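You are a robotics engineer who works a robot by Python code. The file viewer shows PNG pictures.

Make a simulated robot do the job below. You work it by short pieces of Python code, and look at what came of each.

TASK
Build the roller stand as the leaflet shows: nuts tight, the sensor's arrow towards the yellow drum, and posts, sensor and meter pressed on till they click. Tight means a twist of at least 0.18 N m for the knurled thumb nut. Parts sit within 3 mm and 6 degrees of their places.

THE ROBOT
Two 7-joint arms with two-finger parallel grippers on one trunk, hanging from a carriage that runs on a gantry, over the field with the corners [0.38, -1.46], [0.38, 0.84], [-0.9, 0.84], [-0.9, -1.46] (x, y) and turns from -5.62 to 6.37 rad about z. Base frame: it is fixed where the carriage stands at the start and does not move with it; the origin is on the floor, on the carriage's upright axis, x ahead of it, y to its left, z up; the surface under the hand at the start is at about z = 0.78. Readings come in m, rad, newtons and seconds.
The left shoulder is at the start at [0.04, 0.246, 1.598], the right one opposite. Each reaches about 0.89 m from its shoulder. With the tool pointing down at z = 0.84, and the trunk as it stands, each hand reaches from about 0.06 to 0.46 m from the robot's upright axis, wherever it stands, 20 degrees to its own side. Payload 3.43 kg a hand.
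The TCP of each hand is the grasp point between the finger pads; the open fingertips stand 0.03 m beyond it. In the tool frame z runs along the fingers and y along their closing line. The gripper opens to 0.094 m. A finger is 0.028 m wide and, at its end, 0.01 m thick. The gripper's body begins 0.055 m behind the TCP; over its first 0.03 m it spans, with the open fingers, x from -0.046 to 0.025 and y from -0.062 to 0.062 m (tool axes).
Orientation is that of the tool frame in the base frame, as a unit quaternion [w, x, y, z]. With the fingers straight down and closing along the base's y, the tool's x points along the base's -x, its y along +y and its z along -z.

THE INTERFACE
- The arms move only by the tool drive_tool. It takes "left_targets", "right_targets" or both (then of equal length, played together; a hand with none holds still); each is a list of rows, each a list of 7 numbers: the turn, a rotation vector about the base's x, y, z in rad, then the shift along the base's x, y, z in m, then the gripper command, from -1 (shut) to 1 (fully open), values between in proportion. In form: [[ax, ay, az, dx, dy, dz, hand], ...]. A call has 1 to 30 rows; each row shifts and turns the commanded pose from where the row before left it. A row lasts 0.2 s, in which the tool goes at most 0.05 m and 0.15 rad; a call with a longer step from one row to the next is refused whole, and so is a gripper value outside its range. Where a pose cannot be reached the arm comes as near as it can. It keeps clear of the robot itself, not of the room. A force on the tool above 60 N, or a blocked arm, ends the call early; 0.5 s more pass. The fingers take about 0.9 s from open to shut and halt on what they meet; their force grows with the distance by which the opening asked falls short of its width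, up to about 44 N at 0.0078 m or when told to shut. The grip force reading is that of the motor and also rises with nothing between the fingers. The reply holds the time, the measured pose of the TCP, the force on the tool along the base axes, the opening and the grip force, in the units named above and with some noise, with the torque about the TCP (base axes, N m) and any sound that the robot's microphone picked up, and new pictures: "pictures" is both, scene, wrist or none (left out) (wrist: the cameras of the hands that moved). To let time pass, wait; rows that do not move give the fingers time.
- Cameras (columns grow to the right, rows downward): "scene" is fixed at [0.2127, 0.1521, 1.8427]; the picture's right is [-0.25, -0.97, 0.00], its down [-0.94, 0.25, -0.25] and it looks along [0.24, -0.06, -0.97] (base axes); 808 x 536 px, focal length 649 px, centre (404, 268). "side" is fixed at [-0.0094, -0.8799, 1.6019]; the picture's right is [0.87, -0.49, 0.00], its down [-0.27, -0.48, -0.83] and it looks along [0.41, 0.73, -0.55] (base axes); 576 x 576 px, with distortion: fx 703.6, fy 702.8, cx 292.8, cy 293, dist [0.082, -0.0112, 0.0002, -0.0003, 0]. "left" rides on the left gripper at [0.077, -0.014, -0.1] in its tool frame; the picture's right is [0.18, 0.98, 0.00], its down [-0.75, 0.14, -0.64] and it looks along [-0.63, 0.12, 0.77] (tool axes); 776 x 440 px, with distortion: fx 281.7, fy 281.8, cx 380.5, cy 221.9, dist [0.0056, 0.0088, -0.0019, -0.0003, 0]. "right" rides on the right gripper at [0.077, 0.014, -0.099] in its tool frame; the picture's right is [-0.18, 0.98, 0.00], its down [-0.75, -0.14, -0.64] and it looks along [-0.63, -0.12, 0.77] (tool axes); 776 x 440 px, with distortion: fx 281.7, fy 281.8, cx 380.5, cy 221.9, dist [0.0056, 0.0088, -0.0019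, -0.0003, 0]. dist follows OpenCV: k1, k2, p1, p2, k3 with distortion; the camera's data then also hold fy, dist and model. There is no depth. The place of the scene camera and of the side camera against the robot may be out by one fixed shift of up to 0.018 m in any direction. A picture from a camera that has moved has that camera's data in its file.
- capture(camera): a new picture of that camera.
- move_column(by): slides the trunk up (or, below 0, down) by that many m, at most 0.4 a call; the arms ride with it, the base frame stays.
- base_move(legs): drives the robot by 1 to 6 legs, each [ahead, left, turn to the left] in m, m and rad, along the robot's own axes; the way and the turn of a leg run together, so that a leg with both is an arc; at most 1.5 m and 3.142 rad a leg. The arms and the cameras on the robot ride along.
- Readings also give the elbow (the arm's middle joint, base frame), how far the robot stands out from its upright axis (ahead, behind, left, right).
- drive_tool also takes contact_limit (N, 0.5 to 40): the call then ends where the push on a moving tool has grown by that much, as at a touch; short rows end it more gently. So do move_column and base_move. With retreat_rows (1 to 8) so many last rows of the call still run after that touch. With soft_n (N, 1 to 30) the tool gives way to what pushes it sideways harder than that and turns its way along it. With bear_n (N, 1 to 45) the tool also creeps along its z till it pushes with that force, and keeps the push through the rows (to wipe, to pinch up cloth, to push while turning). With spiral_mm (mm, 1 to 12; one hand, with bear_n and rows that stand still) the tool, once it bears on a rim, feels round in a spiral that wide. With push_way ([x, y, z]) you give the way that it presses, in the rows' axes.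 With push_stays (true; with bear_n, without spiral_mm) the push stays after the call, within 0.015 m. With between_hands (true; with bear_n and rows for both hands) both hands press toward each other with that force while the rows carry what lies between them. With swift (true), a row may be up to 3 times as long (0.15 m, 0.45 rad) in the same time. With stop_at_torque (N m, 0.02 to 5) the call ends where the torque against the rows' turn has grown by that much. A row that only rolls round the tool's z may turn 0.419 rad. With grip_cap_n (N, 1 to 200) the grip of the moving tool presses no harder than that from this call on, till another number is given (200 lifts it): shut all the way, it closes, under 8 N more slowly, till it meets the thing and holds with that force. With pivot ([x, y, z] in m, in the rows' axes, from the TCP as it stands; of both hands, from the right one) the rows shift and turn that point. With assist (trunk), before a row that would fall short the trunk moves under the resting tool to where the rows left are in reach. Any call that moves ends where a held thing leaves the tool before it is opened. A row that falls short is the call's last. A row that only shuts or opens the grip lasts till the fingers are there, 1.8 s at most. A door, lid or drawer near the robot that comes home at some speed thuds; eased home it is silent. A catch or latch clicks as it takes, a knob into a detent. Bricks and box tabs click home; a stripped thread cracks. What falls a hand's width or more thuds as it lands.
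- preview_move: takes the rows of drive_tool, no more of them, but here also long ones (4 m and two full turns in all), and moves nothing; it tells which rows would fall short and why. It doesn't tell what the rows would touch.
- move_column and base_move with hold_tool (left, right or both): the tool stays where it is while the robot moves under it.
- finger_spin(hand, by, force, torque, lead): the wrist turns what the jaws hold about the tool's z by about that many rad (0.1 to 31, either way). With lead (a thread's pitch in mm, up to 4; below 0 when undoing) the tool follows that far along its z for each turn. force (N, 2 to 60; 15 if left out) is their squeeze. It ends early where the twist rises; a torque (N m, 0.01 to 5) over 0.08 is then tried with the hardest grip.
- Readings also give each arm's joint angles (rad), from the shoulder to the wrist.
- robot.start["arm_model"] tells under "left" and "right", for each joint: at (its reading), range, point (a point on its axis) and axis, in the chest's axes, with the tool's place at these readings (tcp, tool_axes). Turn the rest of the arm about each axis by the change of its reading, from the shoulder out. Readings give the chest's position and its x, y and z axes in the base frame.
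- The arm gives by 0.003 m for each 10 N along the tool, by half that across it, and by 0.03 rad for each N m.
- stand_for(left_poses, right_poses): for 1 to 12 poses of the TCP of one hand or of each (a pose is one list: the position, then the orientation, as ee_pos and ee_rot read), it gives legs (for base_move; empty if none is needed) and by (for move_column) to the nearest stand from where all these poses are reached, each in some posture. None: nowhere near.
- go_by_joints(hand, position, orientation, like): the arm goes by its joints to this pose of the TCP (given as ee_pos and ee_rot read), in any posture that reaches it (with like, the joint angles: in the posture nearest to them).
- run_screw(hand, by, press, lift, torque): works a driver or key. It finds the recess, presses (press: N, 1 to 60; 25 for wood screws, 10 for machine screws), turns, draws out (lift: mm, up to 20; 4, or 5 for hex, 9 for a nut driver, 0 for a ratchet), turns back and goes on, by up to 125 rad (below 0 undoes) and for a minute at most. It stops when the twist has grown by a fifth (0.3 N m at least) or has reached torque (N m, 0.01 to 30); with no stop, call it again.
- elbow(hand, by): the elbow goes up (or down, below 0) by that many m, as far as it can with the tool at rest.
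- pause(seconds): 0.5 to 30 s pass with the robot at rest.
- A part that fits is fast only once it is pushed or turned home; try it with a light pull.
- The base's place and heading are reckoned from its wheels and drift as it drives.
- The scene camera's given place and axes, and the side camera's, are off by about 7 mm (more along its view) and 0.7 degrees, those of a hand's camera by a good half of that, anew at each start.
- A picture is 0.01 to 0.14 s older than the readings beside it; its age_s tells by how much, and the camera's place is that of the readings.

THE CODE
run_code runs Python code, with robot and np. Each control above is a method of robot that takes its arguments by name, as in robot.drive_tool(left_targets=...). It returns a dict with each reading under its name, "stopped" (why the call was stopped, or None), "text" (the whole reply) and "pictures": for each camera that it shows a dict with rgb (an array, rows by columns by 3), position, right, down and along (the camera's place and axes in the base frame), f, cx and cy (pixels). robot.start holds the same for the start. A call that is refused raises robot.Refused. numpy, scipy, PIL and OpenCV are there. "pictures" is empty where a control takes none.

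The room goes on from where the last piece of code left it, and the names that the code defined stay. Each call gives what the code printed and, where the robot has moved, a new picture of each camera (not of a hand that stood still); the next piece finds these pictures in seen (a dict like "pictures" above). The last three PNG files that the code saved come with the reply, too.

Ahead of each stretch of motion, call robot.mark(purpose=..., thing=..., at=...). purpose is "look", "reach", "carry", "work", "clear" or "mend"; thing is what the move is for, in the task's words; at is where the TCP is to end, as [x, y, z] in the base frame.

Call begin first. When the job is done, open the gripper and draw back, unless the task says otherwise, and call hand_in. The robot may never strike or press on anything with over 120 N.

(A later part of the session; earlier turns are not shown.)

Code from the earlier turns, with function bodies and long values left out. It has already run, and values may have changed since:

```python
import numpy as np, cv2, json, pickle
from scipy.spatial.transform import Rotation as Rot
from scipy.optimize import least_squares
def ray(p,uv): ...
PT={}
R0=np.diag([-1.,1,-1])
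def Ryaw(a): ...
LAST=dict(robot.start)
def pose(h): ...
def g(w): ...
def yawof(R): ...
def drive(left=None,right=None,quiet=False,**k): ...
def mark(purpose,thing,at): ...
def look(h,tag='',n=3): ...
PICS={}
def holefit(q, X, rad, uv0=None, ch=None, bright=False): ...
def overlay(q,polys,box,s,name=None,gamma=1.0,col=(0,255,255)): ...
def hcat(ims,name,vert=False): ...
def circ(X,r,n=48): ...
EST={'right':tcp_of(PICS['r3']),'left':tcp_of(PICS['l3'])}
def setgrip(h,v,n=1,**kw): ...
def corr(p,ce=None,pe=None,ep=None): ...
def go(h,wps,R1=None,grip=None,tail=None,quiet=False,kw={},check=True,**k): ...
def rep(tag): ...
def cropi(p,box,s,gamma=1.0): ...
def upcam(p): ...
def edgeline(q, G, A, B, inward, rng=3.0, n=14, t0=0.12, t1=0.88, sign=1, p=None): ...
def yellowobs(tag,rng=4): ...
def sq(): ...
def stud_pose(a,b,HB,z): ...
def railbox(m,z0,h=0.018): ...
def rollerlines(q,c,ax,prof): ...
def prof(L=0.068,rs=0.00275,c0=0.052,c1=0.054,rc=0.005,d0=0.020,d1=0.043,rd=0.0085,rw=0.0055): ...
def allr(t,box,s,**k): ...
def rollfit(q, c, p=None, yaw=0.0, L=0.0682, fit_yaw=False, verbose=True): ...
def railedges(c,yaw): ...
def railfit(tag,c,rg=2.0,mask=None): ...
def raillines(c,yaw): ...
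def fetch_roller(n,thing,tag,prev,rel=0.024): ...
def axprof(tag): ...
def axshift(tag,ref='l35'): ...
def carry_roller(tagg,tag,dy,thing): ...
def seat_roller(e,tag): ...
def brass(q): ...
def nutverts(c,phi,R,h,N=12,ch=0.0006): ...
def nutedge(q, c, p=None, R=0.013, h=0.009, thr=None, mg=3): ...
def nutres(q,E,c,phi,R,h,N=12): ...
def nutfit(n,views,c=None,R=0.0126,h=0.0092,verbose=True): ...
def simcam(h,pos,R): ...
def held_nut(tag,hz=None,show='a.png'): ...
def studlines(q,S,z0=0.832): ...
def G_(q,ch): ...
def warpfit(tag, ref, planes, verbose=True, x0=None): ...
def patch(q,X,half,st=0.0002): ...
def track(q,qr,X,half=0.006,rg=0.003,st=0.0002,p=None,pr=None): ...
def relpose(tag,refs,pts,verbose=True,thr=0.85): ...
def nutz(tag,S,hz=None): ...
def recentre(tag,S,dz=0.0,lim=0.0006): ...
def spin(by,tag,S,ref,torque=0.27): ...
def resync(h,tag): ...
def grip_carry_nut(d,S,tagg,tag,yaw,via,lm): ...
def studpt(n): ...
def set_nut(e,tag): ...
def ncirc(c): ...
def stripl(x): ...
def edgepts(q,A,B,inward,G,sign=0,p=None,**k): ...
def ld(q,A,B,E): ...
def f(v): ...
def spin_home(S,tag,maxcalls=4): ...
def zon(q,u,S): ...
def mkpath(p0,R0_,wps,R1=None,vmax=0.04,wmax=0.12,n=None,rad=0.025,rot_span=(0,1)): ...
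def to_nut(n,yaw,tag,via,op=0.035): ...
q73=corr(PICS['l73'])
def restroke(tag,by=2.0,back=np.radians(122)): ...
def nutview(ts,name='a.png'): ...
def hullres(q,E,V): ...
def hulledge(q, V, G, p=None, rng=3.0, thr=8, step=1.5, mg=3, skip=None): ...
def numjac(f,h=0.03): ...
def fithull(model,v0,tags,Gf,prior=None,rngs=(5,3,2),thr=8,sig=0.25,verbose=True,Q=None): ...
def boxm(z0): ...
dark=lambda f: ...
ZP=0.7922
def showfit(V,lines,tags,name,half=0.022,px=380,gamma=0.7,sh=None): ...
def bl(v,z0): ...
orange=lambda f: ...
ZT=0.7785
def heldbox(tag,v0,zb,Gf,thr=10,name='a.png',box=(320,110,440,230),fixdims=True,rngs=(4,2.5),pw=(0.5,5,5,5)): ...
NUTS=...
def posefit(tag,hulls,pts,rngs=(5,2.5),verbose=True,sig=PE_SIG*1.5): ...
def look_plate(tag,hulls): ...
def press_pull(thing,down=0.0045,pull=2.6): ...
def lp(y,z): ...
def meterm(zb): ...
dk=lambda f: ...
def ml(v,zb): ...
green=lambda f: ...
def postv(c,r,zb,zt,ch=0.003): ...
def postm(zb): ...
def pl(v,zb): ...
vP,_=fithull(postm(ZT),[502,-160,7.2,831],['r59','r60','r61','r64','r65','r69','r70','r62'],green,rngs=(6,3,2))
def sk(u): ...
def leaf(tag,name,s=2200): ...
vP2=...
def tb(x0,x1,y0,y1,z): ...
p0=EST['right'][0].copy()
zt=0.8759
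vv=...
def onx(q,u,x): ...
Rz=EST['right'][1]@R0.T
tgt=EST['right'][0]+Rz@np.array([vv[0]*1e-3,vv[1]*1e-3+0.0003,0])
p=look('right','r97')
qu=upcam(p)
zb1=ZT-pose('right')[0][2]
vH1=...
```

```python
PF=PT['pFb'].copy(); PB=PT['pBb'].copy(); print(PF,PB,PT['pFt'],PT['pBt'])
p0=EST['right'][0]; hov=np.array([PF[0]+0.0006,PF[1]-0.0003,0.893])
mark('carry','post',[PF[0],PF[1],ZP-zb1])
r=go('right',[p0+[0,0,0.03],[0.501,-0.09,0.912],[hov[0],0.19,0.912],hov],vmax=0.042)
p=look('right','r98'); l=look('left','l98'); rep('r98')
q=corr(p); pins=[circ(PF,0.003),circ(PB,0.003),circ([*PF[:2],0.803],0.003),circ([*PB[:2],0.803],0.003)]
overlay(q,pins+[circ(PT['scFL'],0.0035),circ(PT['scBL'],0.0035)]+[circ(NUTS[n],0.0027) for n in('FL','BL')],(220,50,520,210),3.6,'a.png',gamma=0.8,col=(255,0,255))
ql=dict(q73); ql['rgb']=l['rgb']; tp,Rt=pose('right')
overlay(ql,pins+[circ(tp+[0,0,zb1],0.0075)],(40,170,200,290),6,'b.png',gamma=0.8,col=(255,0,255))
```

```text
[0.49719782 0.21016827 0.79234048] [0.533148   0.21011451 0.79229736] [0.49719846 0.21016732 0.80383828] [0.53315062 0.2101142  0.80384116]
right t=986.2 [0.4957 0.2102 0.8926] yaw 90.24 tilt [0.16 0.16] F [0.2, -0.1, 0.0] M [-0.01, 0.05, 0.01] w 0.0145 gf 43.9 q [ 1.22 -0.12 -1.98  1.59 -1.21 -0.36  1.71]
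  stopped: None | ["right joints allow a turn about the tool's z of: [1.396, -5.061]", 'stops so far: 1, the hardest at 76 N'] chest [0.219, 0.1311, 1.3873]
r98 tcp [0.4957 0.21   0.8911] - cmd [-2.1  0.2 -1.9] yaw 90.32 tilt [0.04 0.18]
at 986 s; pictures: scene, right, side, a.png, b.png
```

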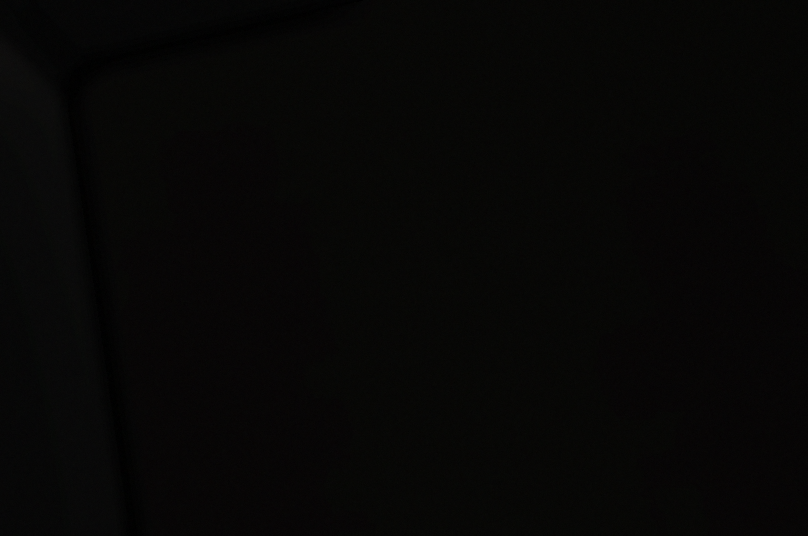

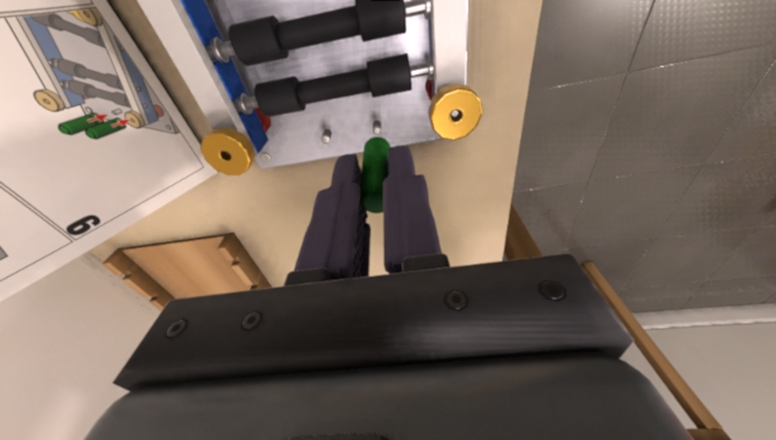

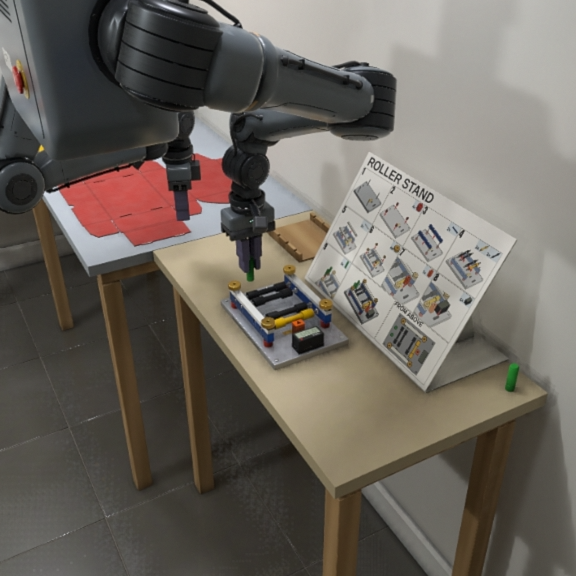

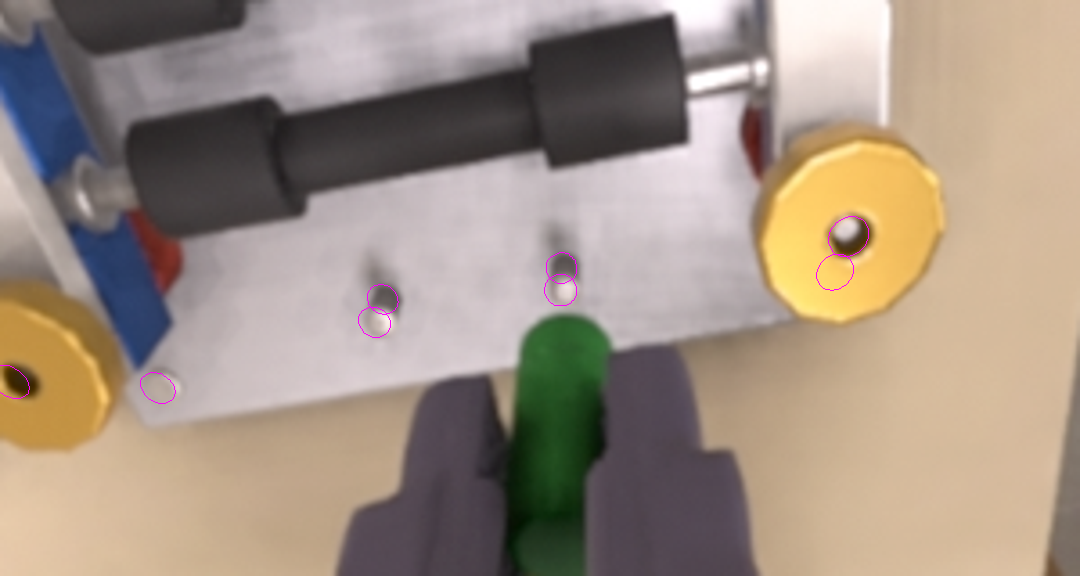

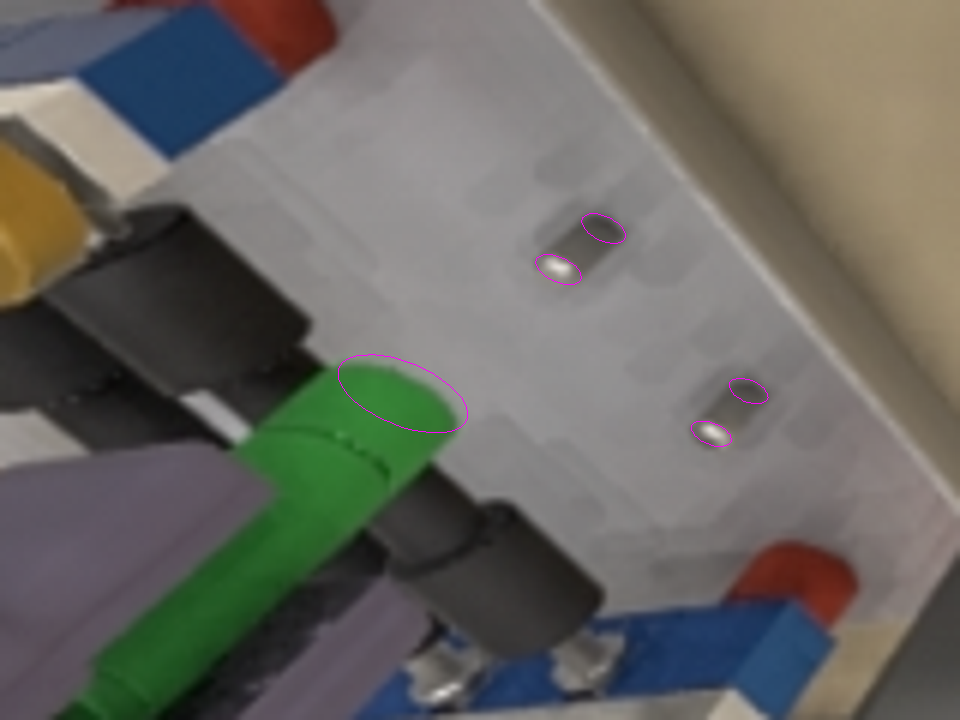

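```python
p=PICS['r98']; q=corr(p)
pts=[(NUTS[n],holefit(q,NUTS[n],0.0027,ch=0)[0],0.5) for n in('BL',)]
print(pts, [holefit(q,NUTS[n],0.0027,ch=0) for n in('FL','BL')])
cropi(p,(310,110,400,150),12,gamma=0.9).save('c.png')
gold=lambda f:(f[...,0]-f[...,2])/(f[...,0]+f[...,2]+10)*255
def nutv(n,r=0.0128): return np.vstack([circ(NUTS[n]-[0,0,0.001],r,25),circ(NUTS[n]-[0,0,0.007],r,25)])
overlay(q,[nutv('FL'),nutv('BL')],(190,70,500,190),3.4,'a.png',col=(255,0,255))
```

```text
[(array([0.5772, 0.1921, 0.847 ]), array([225.80826666, 155.86496944]), 0.5)] [(array([456.10092173, 115.38255916]), array([0.45310229, 0.19203484, 0.847     ]), np.float64(0.003011141187805288), np.float64(7.709118435411467)), (array([225.80826666, 155.86496944]), array([0.57551695, 0.192219  , 0.847     ]), np.float64(0.002629056965878888), np.float64(7.341178209421589))]
at 986 s; pictures: c.png, a.png
```

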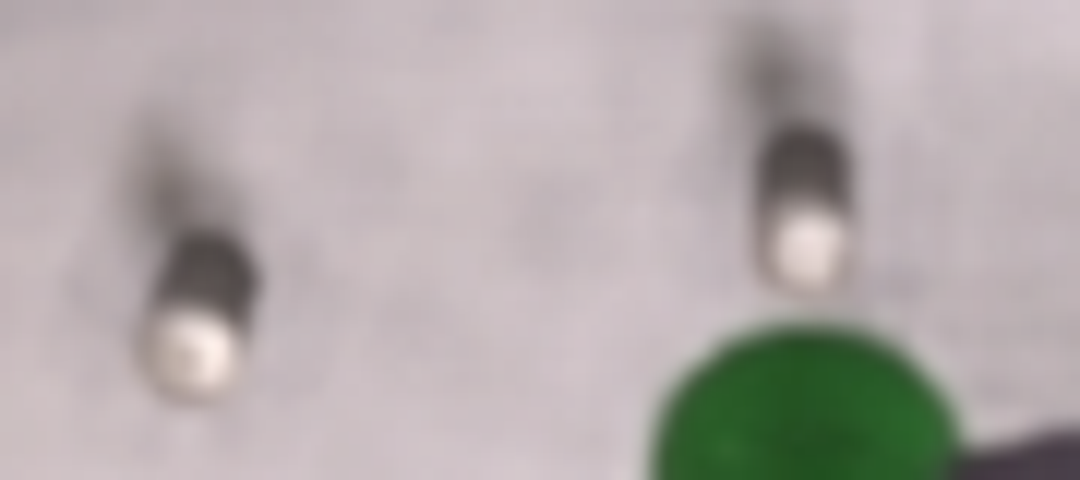

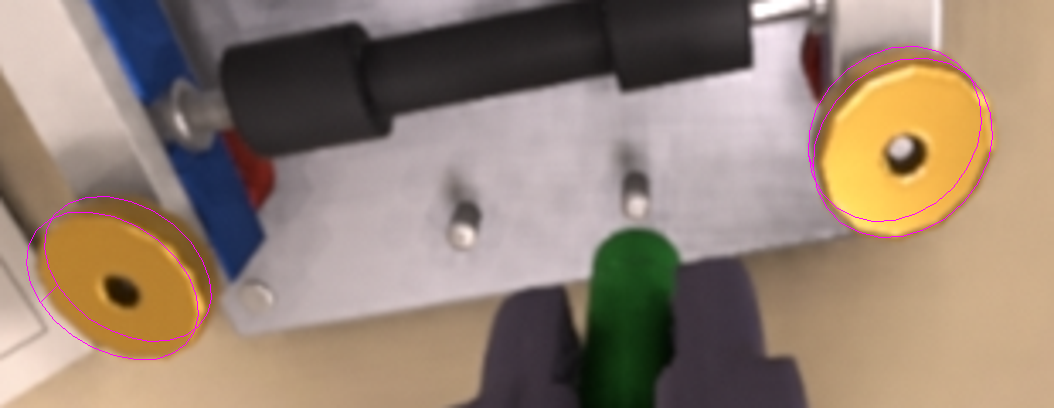

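```python
PFt=np.r_[PF[:2],0.8025]; PBt=np.r_[PB[:2],0.8025]
pts=[(NUTS['FL'],(456.1,115.4),0.5),(NUTS['BL'],(225.8,155.9),0.7),(PFt,(377.1,130.7),0.4),(PBt,(325.8,139.6),0.4),(PF,(376.9,124.2),0.5),(PB,(327.5,133.0),0.5),(PT['scBL'],(190+256/3.4,70+296/3.4),0.7)]
q=posefit('r98',[],pts); tp,Rt=rep('r98')
qu=upcam(p); vH1b,_=fithull(postm(zb1),vH1,['r98'],green,prior=lambda v:np.array([(v[2]-7.5)*1,(v[3]-(zb1+0.0523)*1e3)*1]),sig=0.01,Q={'r98':qu},rngs=(3,2.5))
c=tp+Rt@R0@np.array([vH1b[0]*1e-3,-0.0004,zb1]); print('foot',c.round(4),'err',((c-PF)*1e3).round(2))
# left camera: foot with the height fixed
ql=dict(q73); ql['rgb']=PICS['l98']['rgb']; Gl=np.ascontiguousarray(green(ql['rgb'].astype(np.float32)),np.float32)
mod=lambda v:np.vstack([circ([v[0]*1e-3,v[1]*1e-3,v[2]*1e-3],0.0075,25),circ([v[0]*1e-3,v[1]*1e-3,v[2]*1e-3+0.03],0.0075,25)])
v=np.r_[c*1e3]
for rg in(4,2.5):
    E=hulledge(ql,mod(v),Gl,None,rg,8,step=0.7,skip=lambda u:u[1]>246+(u[0]-80)*0.25)
    v=least_squares(lambda w:np.r_[hullres(ql,E,mod(w)),(w[2]-c[2]*1e3)/0.7,(w[:2]-c[:2]*1e3)/2],v,loss='soft_l1',f_scale=0.5).x
print(len(E),v.round(2),'err',(v-PF*1e3).round(2))
overlay(ql,[mod(v)[:25],circ(PF,0.003),circ(PFt,0.003),circ(PB,0.003),circ(PBt,0.003)]+[np.array([[*v[:2]*1e-3,ZP],v*1e-3])],(60,190,180,280),8,'b.png',gamma=0.8,col=(255,0,255))
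```

```text
r98 pe [-0.46  1.6  -0.21  0.36 -0.42  1.25] [] [[0.3, 0.3], [-0.4, 0.0], [-0.2, -0.4], [-0.2, -0.4], [0.1, 0.3], [0.2, 0.2], [0.3, 0.6]]
r98 tcp [0.4962 0.2095 0.8923] - cmd [-1.6 -0.3 -0.7] yaw 90.25 tilt [0.   0.13]
[ 0.28 -0.3   7.43 -6.75] [('r98', 23, [-0.0, -0.0], 0.07)]
foot [0.4965 0.2098 0.8331] err [-0.72 -0.36 40.8 ]
52 [495.33 209.21 835.18] err [-1.87 -0.96 42.84]
at 986 s; pictures: b.png
```

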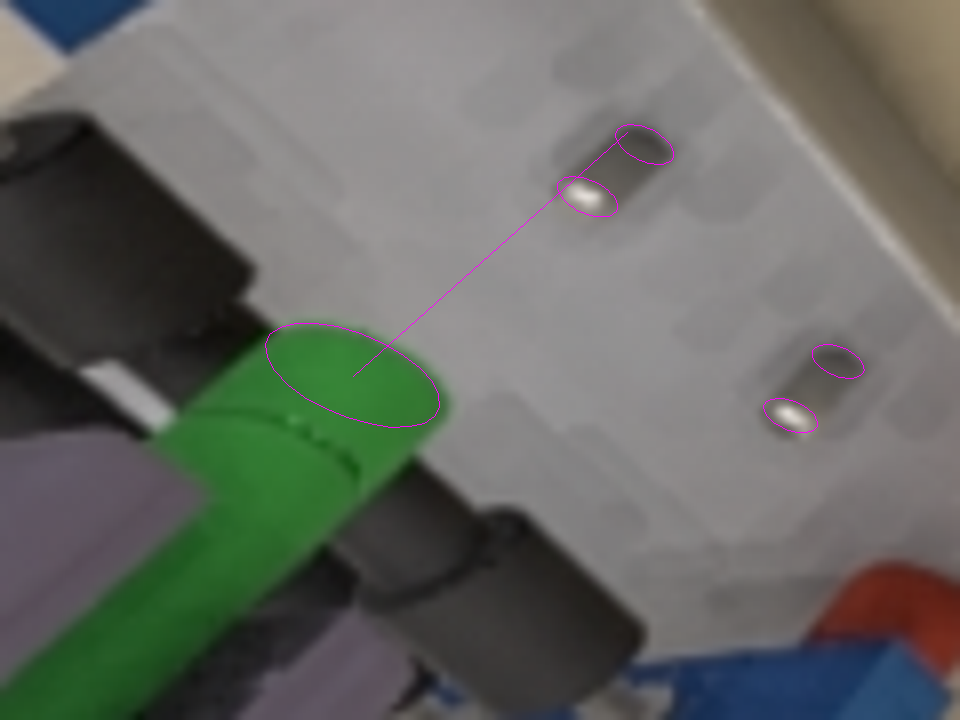

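```python
p0=EST['right'][0]; tgt=p0+[0.0010,0.0006,0]; tgt[2]=0.8515
mark('carry','post',[PF[0],PF[1],0.8515])
r_=[[0,0,0,0.0010,0.0006,-0.008,-1],[0,0,0,0,0,-0.009,-1],[0,0,0,0,0,-0.007,-1],[0,0,0,0,0,-0.0035,-1]]+[[0,0,0,0,0,-0.00175,-1]]*8
print(sum(x[5] for x in r_)+p0[2])
r=drive(right=r_,contact_limit=5)
EST['right']=(np.array([tgt[0],tgt[1],tgt[2] if r['stopped'] is None else pose('right')[0][2]]),EST['right'][1])
p=look('right','r99'); l=look('left','l99')
hcat([cropi(p,(300,90,450,220),4,gamma=0.8),cropi(l,(60,170,210,300),4,gamma=0.8)],'a.png')
```

```text
0.8515
right t=988.7 [0.4983 0.2115 0.8608] yaw 90.24 tilt [0.16 0.16] F [0.0, 0.4, 0.2] M [-0.01, 0.04, 0.03] w 0.0145 gf 44.1 q [ 1.16 -0.13 -2.02  1.5  -1.14 -0.37  1.64]
  stopped: stopped in row 8 (right hand): the force on the tool changed by as much as was asked; the commanded pose now lies on the row's line, as far along as the tool got | ["right joints allow a turn about the tool's z of: [1.571, -4.887]", 'stops so far: 1, the hardest at 76 N', "stopped in row 8 (right hand): the force on the tool changed by as much as was asked; the commanded pose now lies on the row's line, as far along as the tool got"] chest [0.2189, 0.1312, 1.3872]
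at 989 s; pictures: scene, right, side, a.png
```

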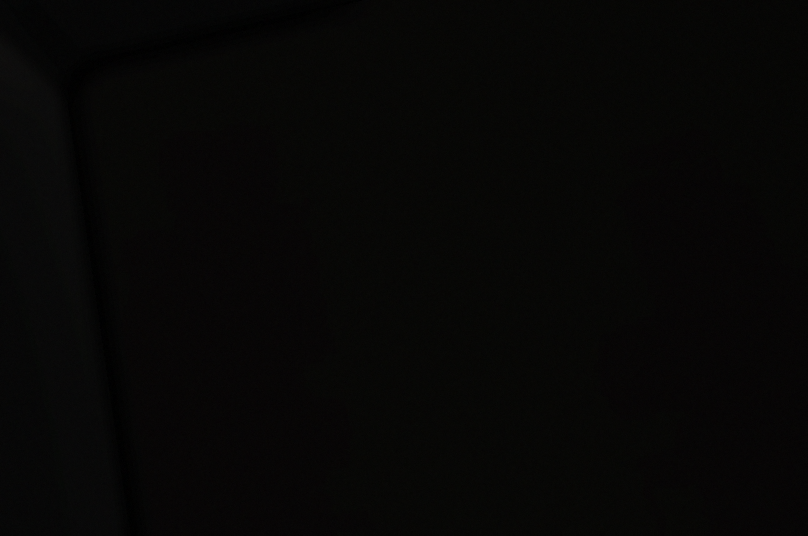

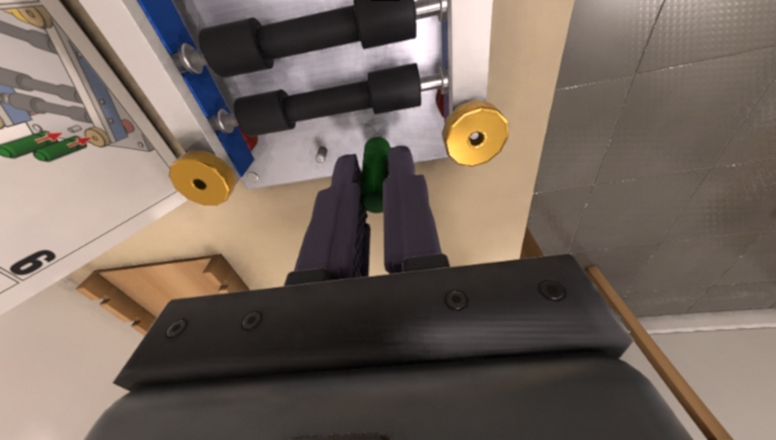

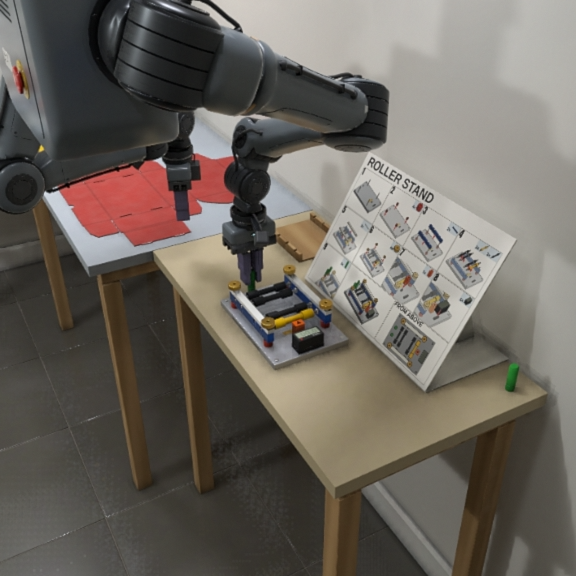

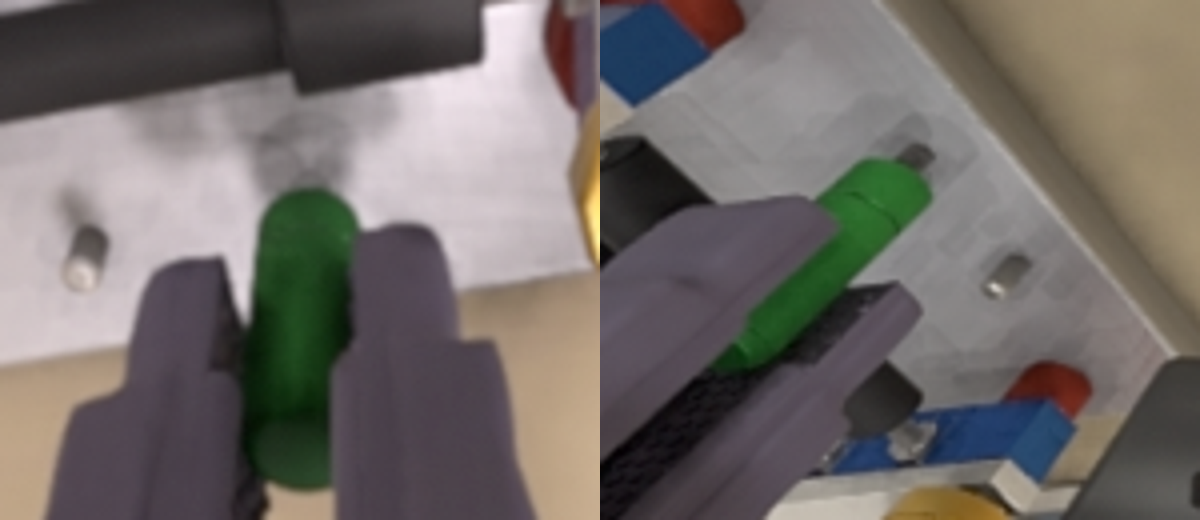

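```python
p=PICS['r99']; q=corr(p)
hF=holefit(q,NUTS['FL'],0.0029,ch=0); hB=holefit(q,NUTS['BL'],0.0027,ch=0); print(hF,hB)
cropi(p,(240,130,400,195),7,gamma=0.9).save('a.png')
ql=dict(q73); ql['rgb']=PICS['l99']['rgb']
overlay(ql,[circ(PF,0.003),circ(np.r_[PF[:2],0.8016],0.0075),circ(np.r_[PF[:2],0.8116],0.0075),circ(PB,0.003),circ(PBt,0.003)],(100,195,175,255),13,'b.png',gamma=0.8,col=(255,0,255))
rep('r99'); print(pose('right')[0])
```

```text
(array([476.32552925, 138.39886616]), array([0.45417196, 0.19190192, 0.847     ]), np.float64(0.003053503007165636), np.float64(7.4128286043422635)) (array([199.87948359, 184.4181493 ]), array([0.57746448, 0.1924341 , 0.847     ]), np.float64(0.0026979922803313456), np.float64(7.240636093117201))
r99 tcp [0.4988 0.2109 0.8612] - cmd [-0.   0.5  0.4] yaw 90.38 tilt [0.1  0.14]
[0.4983 0.2115 0.8608]
at 989 s; pictures: a.png, b.png
```

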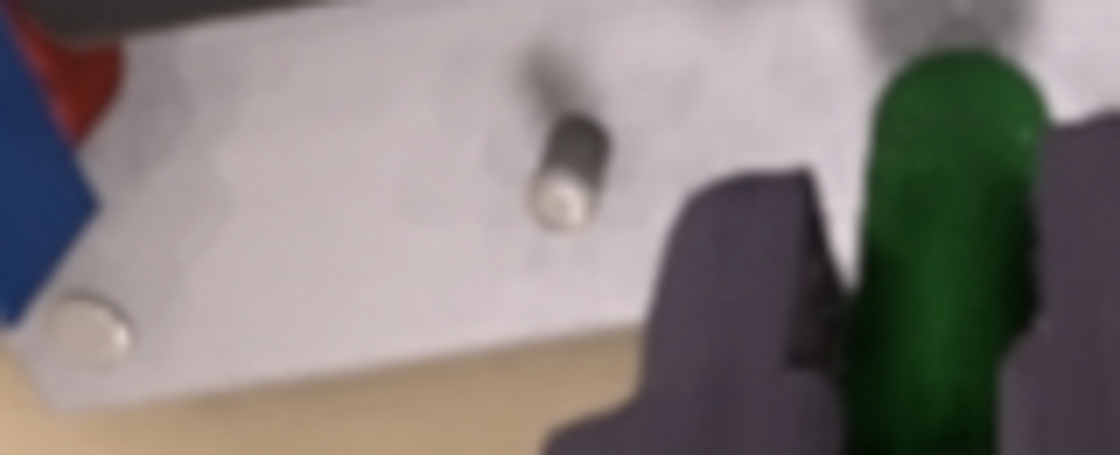

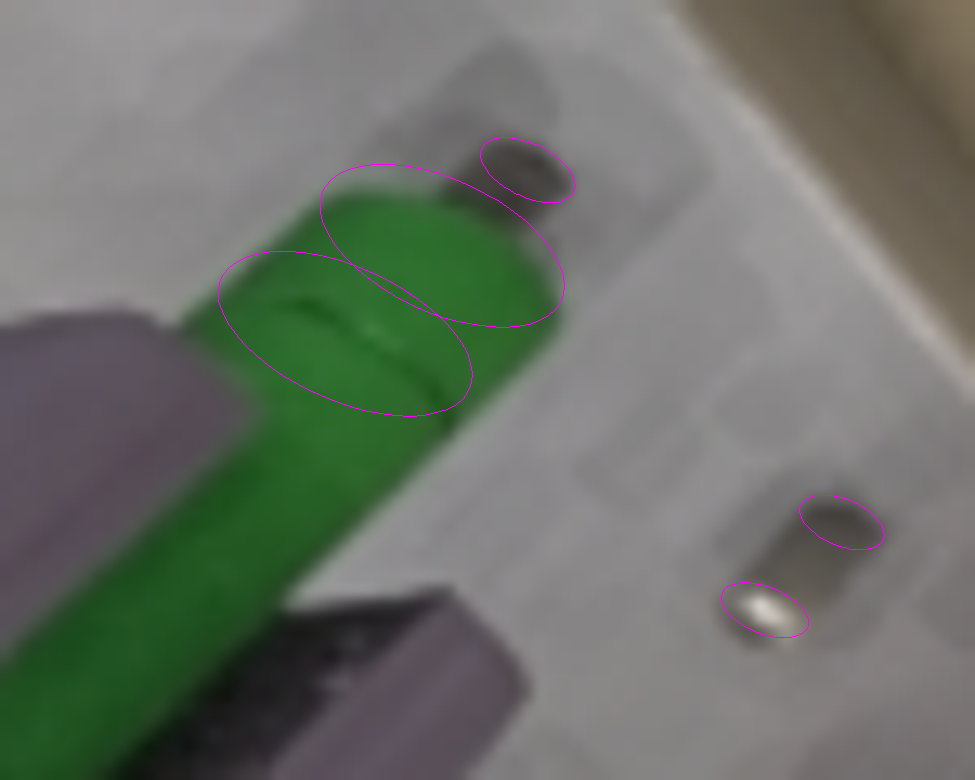

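```python
pts=[(NUTS['FL'],hF[0],0.5),(NUTS['BL'],hB[0],0.7),(PBt,(240+561/7,130+203/7),0.4),(PB,(240+579/7,130+141/7),0.5),(PT['scBL'],(240+90/7,130+331/7),0.7)]
q=posefit('r99',[],pts); tp,Rt=rep('r99')
qu=upcam(p); vH1c,_=fithull(postm(zb1),vH1,['r99'],green,prior=lambda v:np.array([(v[2]-7.5)*1,(v[3]-(zb1+0.0523)*1e3)*1]),sig=0.01,Q={'r99':qu},rngs=(3,2.5))
c=tp+Rt@R0@np.array([vH1c[0]*1e-3,-0.0003,zb1]); print('foot',c.round(4),'err',((c-PF)*1e3).round(2))
Gl=np.ascontiguousarray((lambda f:f[...,1]-0.5*(f[...,0]+f[...,2]))(ql['rgb'].astype(np.float32)),np.float32)
mod=lambda v:np.vstack([circ([v[0]*1e-3,v[1]*1e-3,v[2]*1e-3],0.0075,25),circ([v[0]*1e-3,v[1]*1e-3,v[2]*1e-3+0.03],0.0075,25)])
v=np.r_[c*1e3]
for rg in(4,2.5):
    E=hulledge(ql,mod(v),Gl,None,rg,5,step=0.7,skip=lambda u:u[0]<114 and u[1]<235 or u[1]>240)
    v=least_squares(lambda w:np.r_[hullres(ql,E,mod(w)),(w[2]-c[2]*1e3)/0.7,(w[:2]-c[:2]*1e3)/2],v,loss='soft_l1',f_scale=0.5).x
print(len(E),v.round(2),'err',(v-PF*1e3).round(2))
overlay(ql,[mod(v)[:25],circ(PF,0.003)]+[np.array([[*v[:2]*1e-3,ZP],v*1e-3])],(100,195,175,255),13,'b.png',gamma=0.8,col=(255,0,255))
```

```text
r99 pe [-0.66 -0.25 -3.29 -0.55 -0.16  0.53] [] [[0.1, 0.3], [-0.4, -0.1], [0.1, -0.8], [0.1, 0.4], [0.1, -0.0]]
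r99 tcp [0.4982 0.2107 0.8617] - cmd [-0.6  0.3  0.9] yaw 90.24 tilt [0.08 0.27]
[ 0.1  -0.11  7.36 -6.46] [('r99', 25, [-0.0, -0.0], 0.08)]
foot [0.4982 0.2109 0.8025] err [ 0.99  0.76 10.15]
69 [498.44 209.78 803.11] err [ 1.24 -0.39 10.77]
at 989 s; pictures: b.png
```

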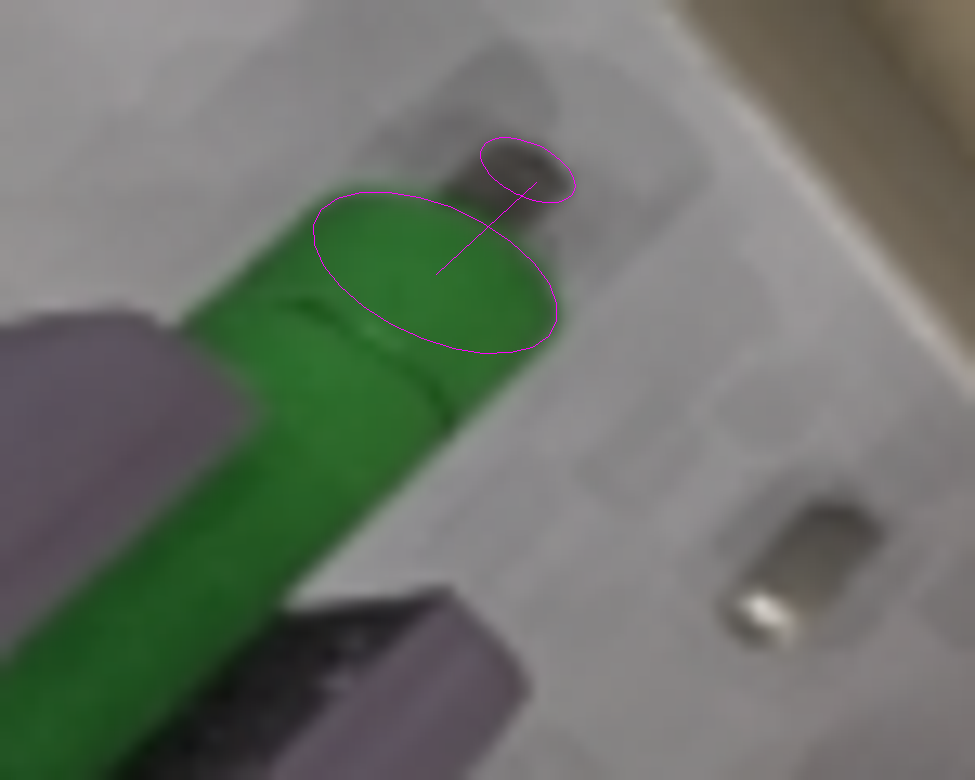

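```python
p0=EST['right'][0]; tgt=p0+[-0.0012,-0.0005,0]; 
mark('carry','post',[PF[0],PF[1],0.8515])
r_=[[0,0,0,-0.0012,-0.0005,0,-1],[0,0,0,0,0,-0.0005,-1]]+[[0,0,0,0,0,-0.0015,-1]]*6
tgt[2]=p0[2]+sum(x[5] for x in r_); print(tgt)
r=drive(right=r_,contact_limit=7)
EST['right']=(np.array([tgt[0],tgt[1],tgt[2] if r['stopped'] is None else pose('right')[0][2]]),EST['right'][1])
p=look('right','r100'); l=look('left','l100')
hcat([cropi(p,(300,90,450,220),4,gamma=0.8),cropi(l,(60,170,210,300),4,gamma=0.8)],'a.png')
```

```text
[0.49759782 0.20996827 0.8513    ]
right t=990.8 [0.4955 0.2103 0.8515] yaw 90.24 tilt [0.16 0.16] F [0.9, 1.9, -1.5] M [0.04, 0.02, -0.05] w 0.0145 gf 44.1 q [ 1.14 -0.13 -2.04  1.48 -1.13 -0.38  1.62]
  stopped: None | ["right joints allow a turn about the tool's z of: [1.571, -4.887]", 'heard: snap', 'stops so far: 1, the hardest at 76 N'] chest [0.219, 0.1313, 1.3872]
at 991 s; pictures: scene, right, side, a.png
```

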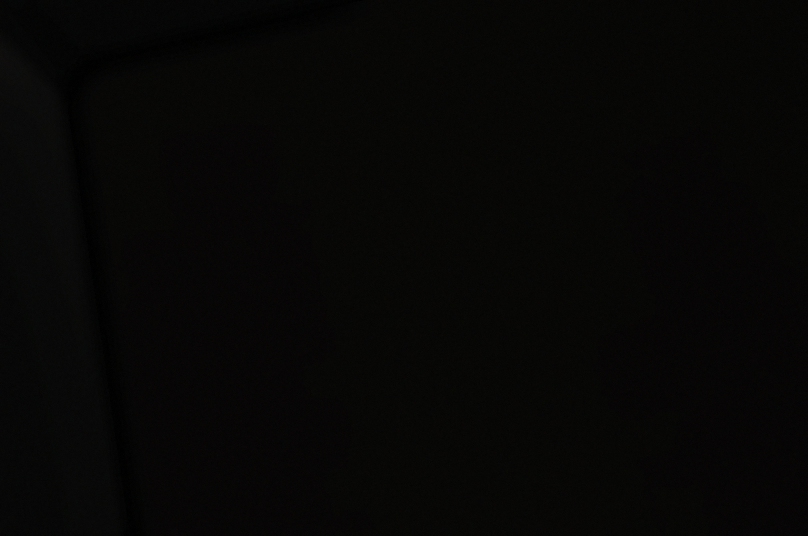

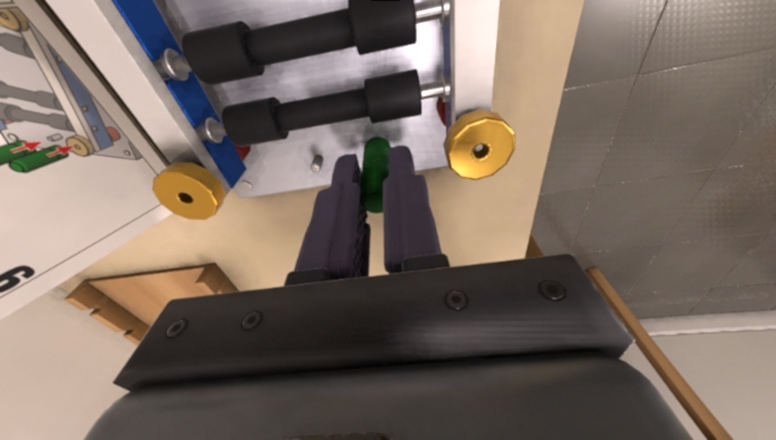

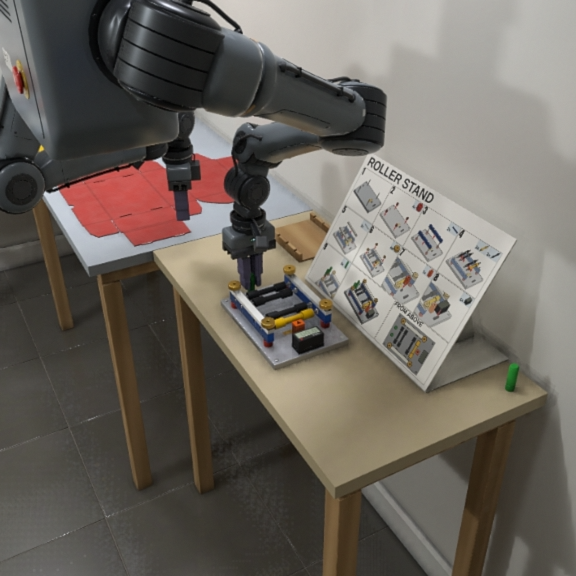

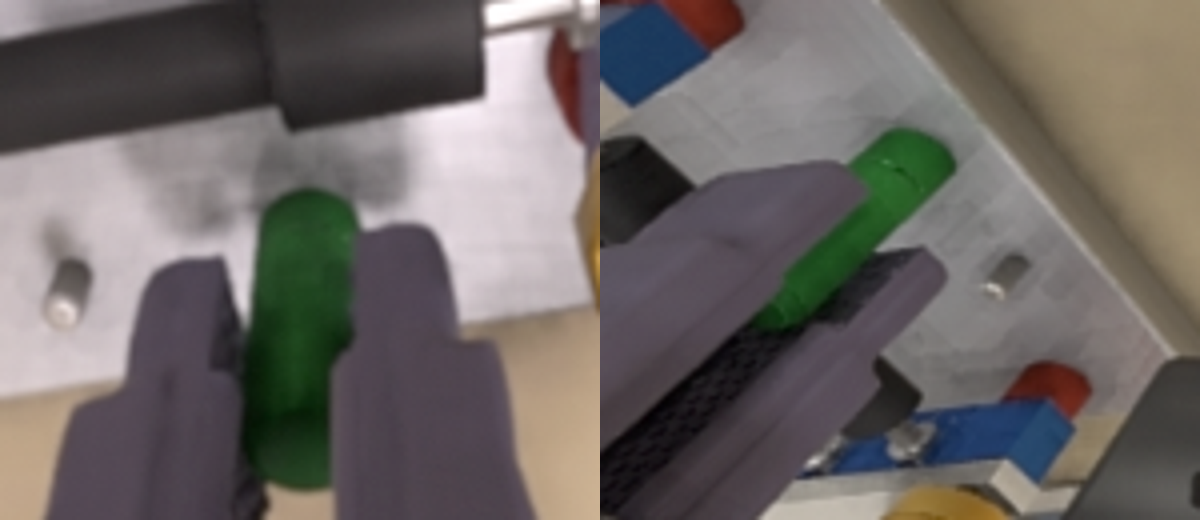

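```python
r=press_pull('post',down=0.0045,pull=4.0)
print(EST['right'][0])
```

```text
right t=991.9 [0.4956 0.2103 0.8515] yaw 90.24 tilt [0.16 0.16] F [-1.5, 0.0, 11.0] M [-0.03, 0.03, -0.01] w 0.0145 gf 44.0 q [ 1.14 -0.13 -2.04  1.48 -1.13 -0.38  1.62]
  stopped: None | ['left_mean force: [-0.03, -0.41, 0.13]', 'right_mean force: [-0.63, -0.47, 11.14]', "right joints allow a turn about the tool's z of: [1.745, -4.887]", 'stops so far: 1, the hardest at 76 N'] chest [0.2192, 0.1312, 1.3873]
pressed with 11.14 -> up 0.0045
right t=993.2 [0.4955 0.2103 0.8515] yaw 90.24 tilt [0.16 0.16] F [0.7, 2.6, -3.1] M [0.02, 0.01, -0.01] w 0.0145 gf 44.1 q [ 1.14 -0.13 -2.04  1.48 -1.13 -0.38  1.62]
  stopped: None | ['left_mean force: [-0.12, 0.21, 0.13]', 'right_mean force: [0.93, 2.77, -3.15]', "right joints allow a turn about the tool's z of: [1.571, -4.887]", 'stops so far: 1, the hardest at 76 N'] chest [0.219, 0.1315, 1.3872]
[0.49759782 0.20996827 0.851342  ]
at 993 s; pictures: scene, side
```

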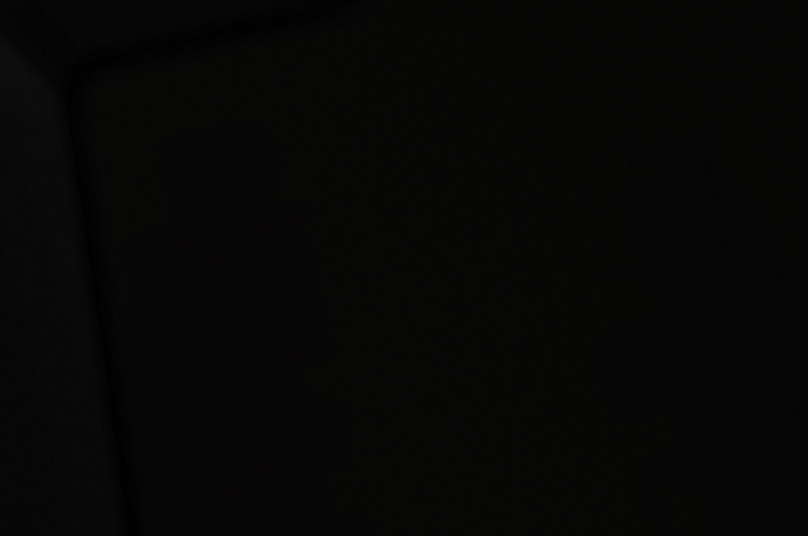

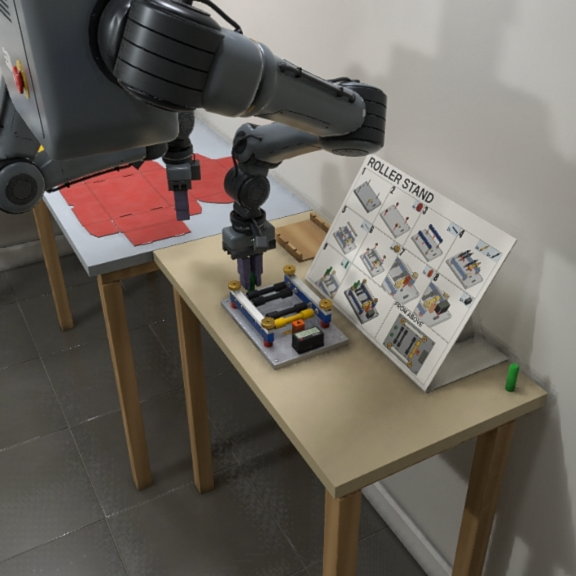

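```python
AM=robot.start['arm_model']['right']
def fkall(qq):
    P=[np.array(x,float) for x in AM['point']]+[np.array(AM['tcp'],float)]; A=[np.array(a,float) for a in AM['axis']]; Rr=np.array(AM['tool_axes'],float).T
    for i in range(7):
        Rj=Rot.from_rotvec(A[i]/np.linalg.norm(A[i])*(qq[i]-AM['at'][i])).as_matrix()
        for j in range(i+1,8): P[j]=P[i]+Rj@(P[j]-P[i])
        for j in range(i+1,7): A[j]=Rj@A[j]
        Rr=Rj@Rr
    c=np.array(LAST['chest position']); return np.array(P)+c,A,Rr
q0=np.array(LAST['right_joint angles']); P,A,Rr=fkall(q0); print(P.round(3),LAST['right_elbow'],pose('right')[0])
def ikn(p,R,qs):
    lo,hi=np.array(AM['range']).T
    f=lambda x:(lambda P,A,Rr:np.r_[(P[7]-p)*100,Rot.from_matrix(Rr@R.T).as_rotvec()*20,(x-qs)*0.1])(*fkall(x))
    return least_squares(f,np.clip(qs,lo+1e-3,hi-1e-3),bounds=(lo,hi)).x
def dleaf(X):
    o=np.array([0.636,-0.193,0.783]); e=np.array([0.5,0,0.866]); d=X-o
    return np.linalg.norm(d-np.clip(d@e,0,0.308)[:,None]*e-np.clip(d[:,1],0,0.422)[:,None]*np.array([0,1,0]),axis=1)
def clear(qq):
    P,A,Rr=fkall(qq); t=np.linspace(0,1,12)[:,None]; out={}
    parts={'elbow':(P[3]+(t-.5)*0.12*A[3],0.06),'fore':(P[3]+t*(P[4]-P[3]),0.05),'j5':(P[4]+(t-.5)*0.08*A[4],0.035),'link':(P[4]+t*(P[5]-P[4]),0.04),'j6':(P[5]+(t-.5)*0.05*A[5],0.035),'flange':(P[7]-Rr[:,2]*(0.1+0.09*t),0.033)}
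    B=np.array([[a,b,z] for a in np.linspace(-0.046,0.025,5) for b in np.linspace(-0.047,0.047,5) for z in(-0.055,-0.085,-0.115)]); parts['body']=(P[7]+B@Rr.T,0)
    return {k:(round((dleaf(X).min()-r_)*1e3),round((0.838-X[:,0].max()-r_)*1e3)) for k,(X,r_) in parts.items()},P
RL=Rot.from_euler('x',12,degrees=True).as_matrix()@Ryaw(np.pi/2)
p0=EST['right'][0]; W=[p0+[0,0,0.042],[0.515,-0.14,0.90],[0.62,-0.275,0.895],[0.762,-0.266,0.882]]
pos,dr=mkpath(p0,EST['right'][1],W,RL,vmax=0.045,rad=0.07,rot_span=(0.1,0.8)); print(len(pos))
qq=q0; Rc=EST['right'][1]
for i,(x,d) in enumerate(list(zip(pos,dr))+[(np.array([0.772,-0.251,0.868]),np.zeros(3)),(np.array([0.772,-0.251,0.838]),np.zeros(3))]):
    Rc=Rot.from_rotvec(d).as_matrix()@Rc; qq=ikn(x,Rc,qq); c_,P=clear(qq)
    if i%2==0 or i>len(pos)-2: print(i,x.round(3),qq.round(2),P[3].round(2),c_)
```

```text
[[ 0.259 -0.042  1.387]
 [ 0.259 -0.115  1.387]
 [ 0.351 -0.101  1.346]
 [ 0.556 -0.043  1.237]
 [ 0.526  0.212  1.113]
 [ 0.497  0.211  1.041]
 [ 0.497  0.211  0.986]
 [ 0.497  0.211  0.851]] [0.5546, -0.0409, 1.2354] [0.4955 0.2103 0.8515]
25
0 [0.498 0.21  0.856] [ 1.15 -0.13 -2.03  1.49 -1.14 -0.38  1.63] [ 0.56 -0.04  1.24] {'elbow': (227, 202), 'fore': (212, 231), 'j5': (188, 239), 'link': (211, 271), 'j6': (215, 304), 'flange': (173, 307), 'body': (143, 293)}
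2 [0.498 0.207 0.879] [ 1.19 -0.11 -1.99  1.56 -1.19 -0.37  1.68] [ 0.56 -0.05  1.25] {'elbow': (226, 196), 'fore': (225, 224), 'j5': (200, 240), 'link': (223, 272), 'j6': (225, 303), 'flange': (185, 307), 'body': (155, 293)}
4 [0.5   0.169 0.893] [ 1.23  0.   -1.99  1.71 -1.2  -0.39  1.7 ] [ 0.57 -0.09  1.26] {'elbow': (224, 185), 'fore': (229, 214), 'j5': (204, 237), 'link': (228, 269), 'j6': (230, 300), 'flange': (190, 305), 'body': (160, 291)}
6 [0.503 0.111 0.895] [ 1.26  0.18 -2.02  1.86 -1.14 -0.44  1.65] [ 0.58 -0.15  1.27] {'elbow': (230, 180), 'fore': (224, 211), 'j5': (199, 231), 'link': (227, 263), 'j6': (230, 298), 'flange': (189, 302), 'body': (158, 288)}
8 [0.506 0.041 0.897] [ 1.29  0.43 -2.07  2.   -1.03 -0.48  1.49] [ 0.56 -0.23  1.29] {'elbow': (262, 190), 'fore': (218, 225), 'j5': (193, 226), 'link': (224, 256), 'j6': (228, 295), 'flange': (186, 299), 'body': (155, 285)}
10 [ 0.51  -0.038  0.898] [ 1.33  0.71 -2.14  2.09 -0.89 -0.47  1.23] [ 0.52 -0.32  1.31] {'elbow': (331, 224), 'fore': (216, 245), 'j5': (193, 226), 'link': (221, 255), 'j6': (220, 285), 'flange': (183, 295), 'body': (152, 281)}
12 [ 0.519 -0.12   0.899] [ 1.38  0.99 -2.2   2.09 -0.77 -0.37  0.92] [ 0.46 -0.38  1.33] {'elbow': (408, 281), 'fore': (218, 246), 'j5': (199, 231), 'link': (213, 256), 'j6': (206, 268), 'flange': (176, 286), 'body': (144, 272)}
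14 [ 0.555 -0.192  0.898] [ 1.43  1.13 -2.21  1.95 -0.74 -0.18  0.69] [ 0.42 -0.41  1.35] {'elbow': (454, 318), 'fore': (206, 224), 'j5': (203, 214), 'link': (183, 234), 'j6': (171, 228), 'flange': (144, 250), 'body': (114, 236)}
16 [ 0.605 -0.247  0.895] [ 1.45  1.13 -2.2   1.72 -0.73  0.02  0.55] [ 0.42 -0.41  1.35] {'elbow': (457, 317), 'fore': (190, 184), 'j5': (204, 178), 'link': (159, 192), 'j6': (143, 176), 'flange': (118, 200), 'body': (76, 186)}
18 [ 0.665 -0.27   0.891] [ 1.44  1.   -2.19  1.48 -0.74  0.18  0.5 ] [ 0.46 -0.39  1.34] {'elbow': (422, 284), 'fore': (157, 130), 'j5': (167, 126), 'link': (128, 133), 'j6': (113, 116), 'flange': (92, 140), 'body': (48, 126)}
20 [ 0.715 -0.269  0.886] [ 1.42  0.87 -2.18  1.27 -0.75  0.29  0.49] [ 0.49 -0.36  1.33] {'elbow': (381, 252), 'fore': (123, 84), 'j5': (125, 80), 'link': (98, 83), 'j6': (84, 66), 'flange': (69, 90), 'body': (43, 76)}
22 [ 0.748 -0.267  0.883] [ 1.39  0.76 -2.18  1.1  -0.75  0.38  0.48] [ 0.51 -0.33  1.32] {'elbow': (351, 231), 'fore': (101, 53), 'j5': (98, 51), 'link': (82, 50), 'j6': (71, 33), 'flange': (62, 57), 'body': (41, 43)}
24 [ 0.762 -0.266  0.882] [ 1.38  0.71 -2.19  1.02 -0.75  0.42  0.47] [ 0.52 -0.32  1.32] {'elbow': (338, 223), 'fore': (93, 40), 'j5': (87, 39), 'link': (77, 36), 'j6': (69, 19), 'flange': (61, 43), 'body': (40, 29)}
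25 [ 0.772 -0.251  0.868] [ 1.34  0.65 -2.18  0.94 -0.74  0.44  0.49] [ 0.53 -0.3   1.3 ] {'elbow': (317, 213), 'fore': (70, 32), 'j5': (64, 30), 'link': (59, 26), 'j6': (51, 9), 'flange': (50, 33), 'body': (25, 19)}
26 [ 0.772 -0.251  0.838] [ 1.27  0.58 -2.19  0.82 -0.69  0.48  0.48] [ 0.54 -0.28  1.28] {'elbow': (293, 208), 'fore': (50, 33), 'j5': (43, 31), 'link': (53, 26), 'j6': (53, 9), 'flange': (56, 33), 'body': (30, 19)}
at 993 s; pictures: none, as the robot has not moved
```

```python
p0=EST['right'][0].copy(); mark('clear','post',p0+[0,0,0.04])
r=drive(right=[[0,0,0,0,0,-0.0008,g(0.026)],[0,0,0,0,0,0,g(0.026)],[0,0,0,0,0,0,g(0.026)]])
EST['right']=(p0+[0,0,-0.0008],EST['right'][1])
if LAST['right_width']>0.02:
    mark('reach','post',[0.772,-0.251,0.838])
    r=go('right',W,RL,grip=g(0.040),grip_at=0.5,vmax=0.045,rad=0.07,rot_span=(0.1,0.8))
    p=look('right','r101'); rep('r101'); s=look('side','sd101')
    overlay(corr(p),pl(vP2,ZT),(280,60,480,250),4.5,'a.png',gamma=0.8,col=(255,0,255))
    cropi(s,(400,130,576,420),3.4,gamma=0.8).save('b.png')
```

```text
right t=995.0 [0.4958 0.2093 0.8519] yaw 90.24 tilt [0.16 0.16] F [0.6, -0.2, -0.4] M [0.0, 0.0, 0.04] w 0.0262 gf 0.0 q [ 1.14 -0.13 -2.04  1.48 -1.13 -0.38  1.62]
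  stopped: None | ['left_mean force: [0.39, -0.06, 0.02]', 'right_mean force: [0.02, -0.21, -0.14]', "right joints allow a turn about the tool's z of: [1.571, -4.887]", 'stops so far: 1, the hardest at 76 N'] chest [0.219, 0.1311, 1.3873]
right t=1000.4 [ 0.761  -0.2655  0.8829] yaw 90.17 tilt [11.78  0.1 ] F [-1.2, 0.0, 0.7] M [0.04, 0.02, -0.01] w 0.0402 gf 0.0 q [ 1.34  0.72 -2.09  1.   -0.82  0.38  0.41]
  stopped: None | ["right joints allow a turn about the tool's z of: [3.142, -3.665]", 'stops so far: 1, the hardest at 76 N'] chest [0.219, 0.1311, 1.3875]
r101 tcp [ 0.7616 -0.2651  0.8825] - cmd [-0.4  0.9  0.5] yaw 90.24 tilt [11.84  0.07]
at 1000 s; pictures: scene, right, side, a.png, b.png
```

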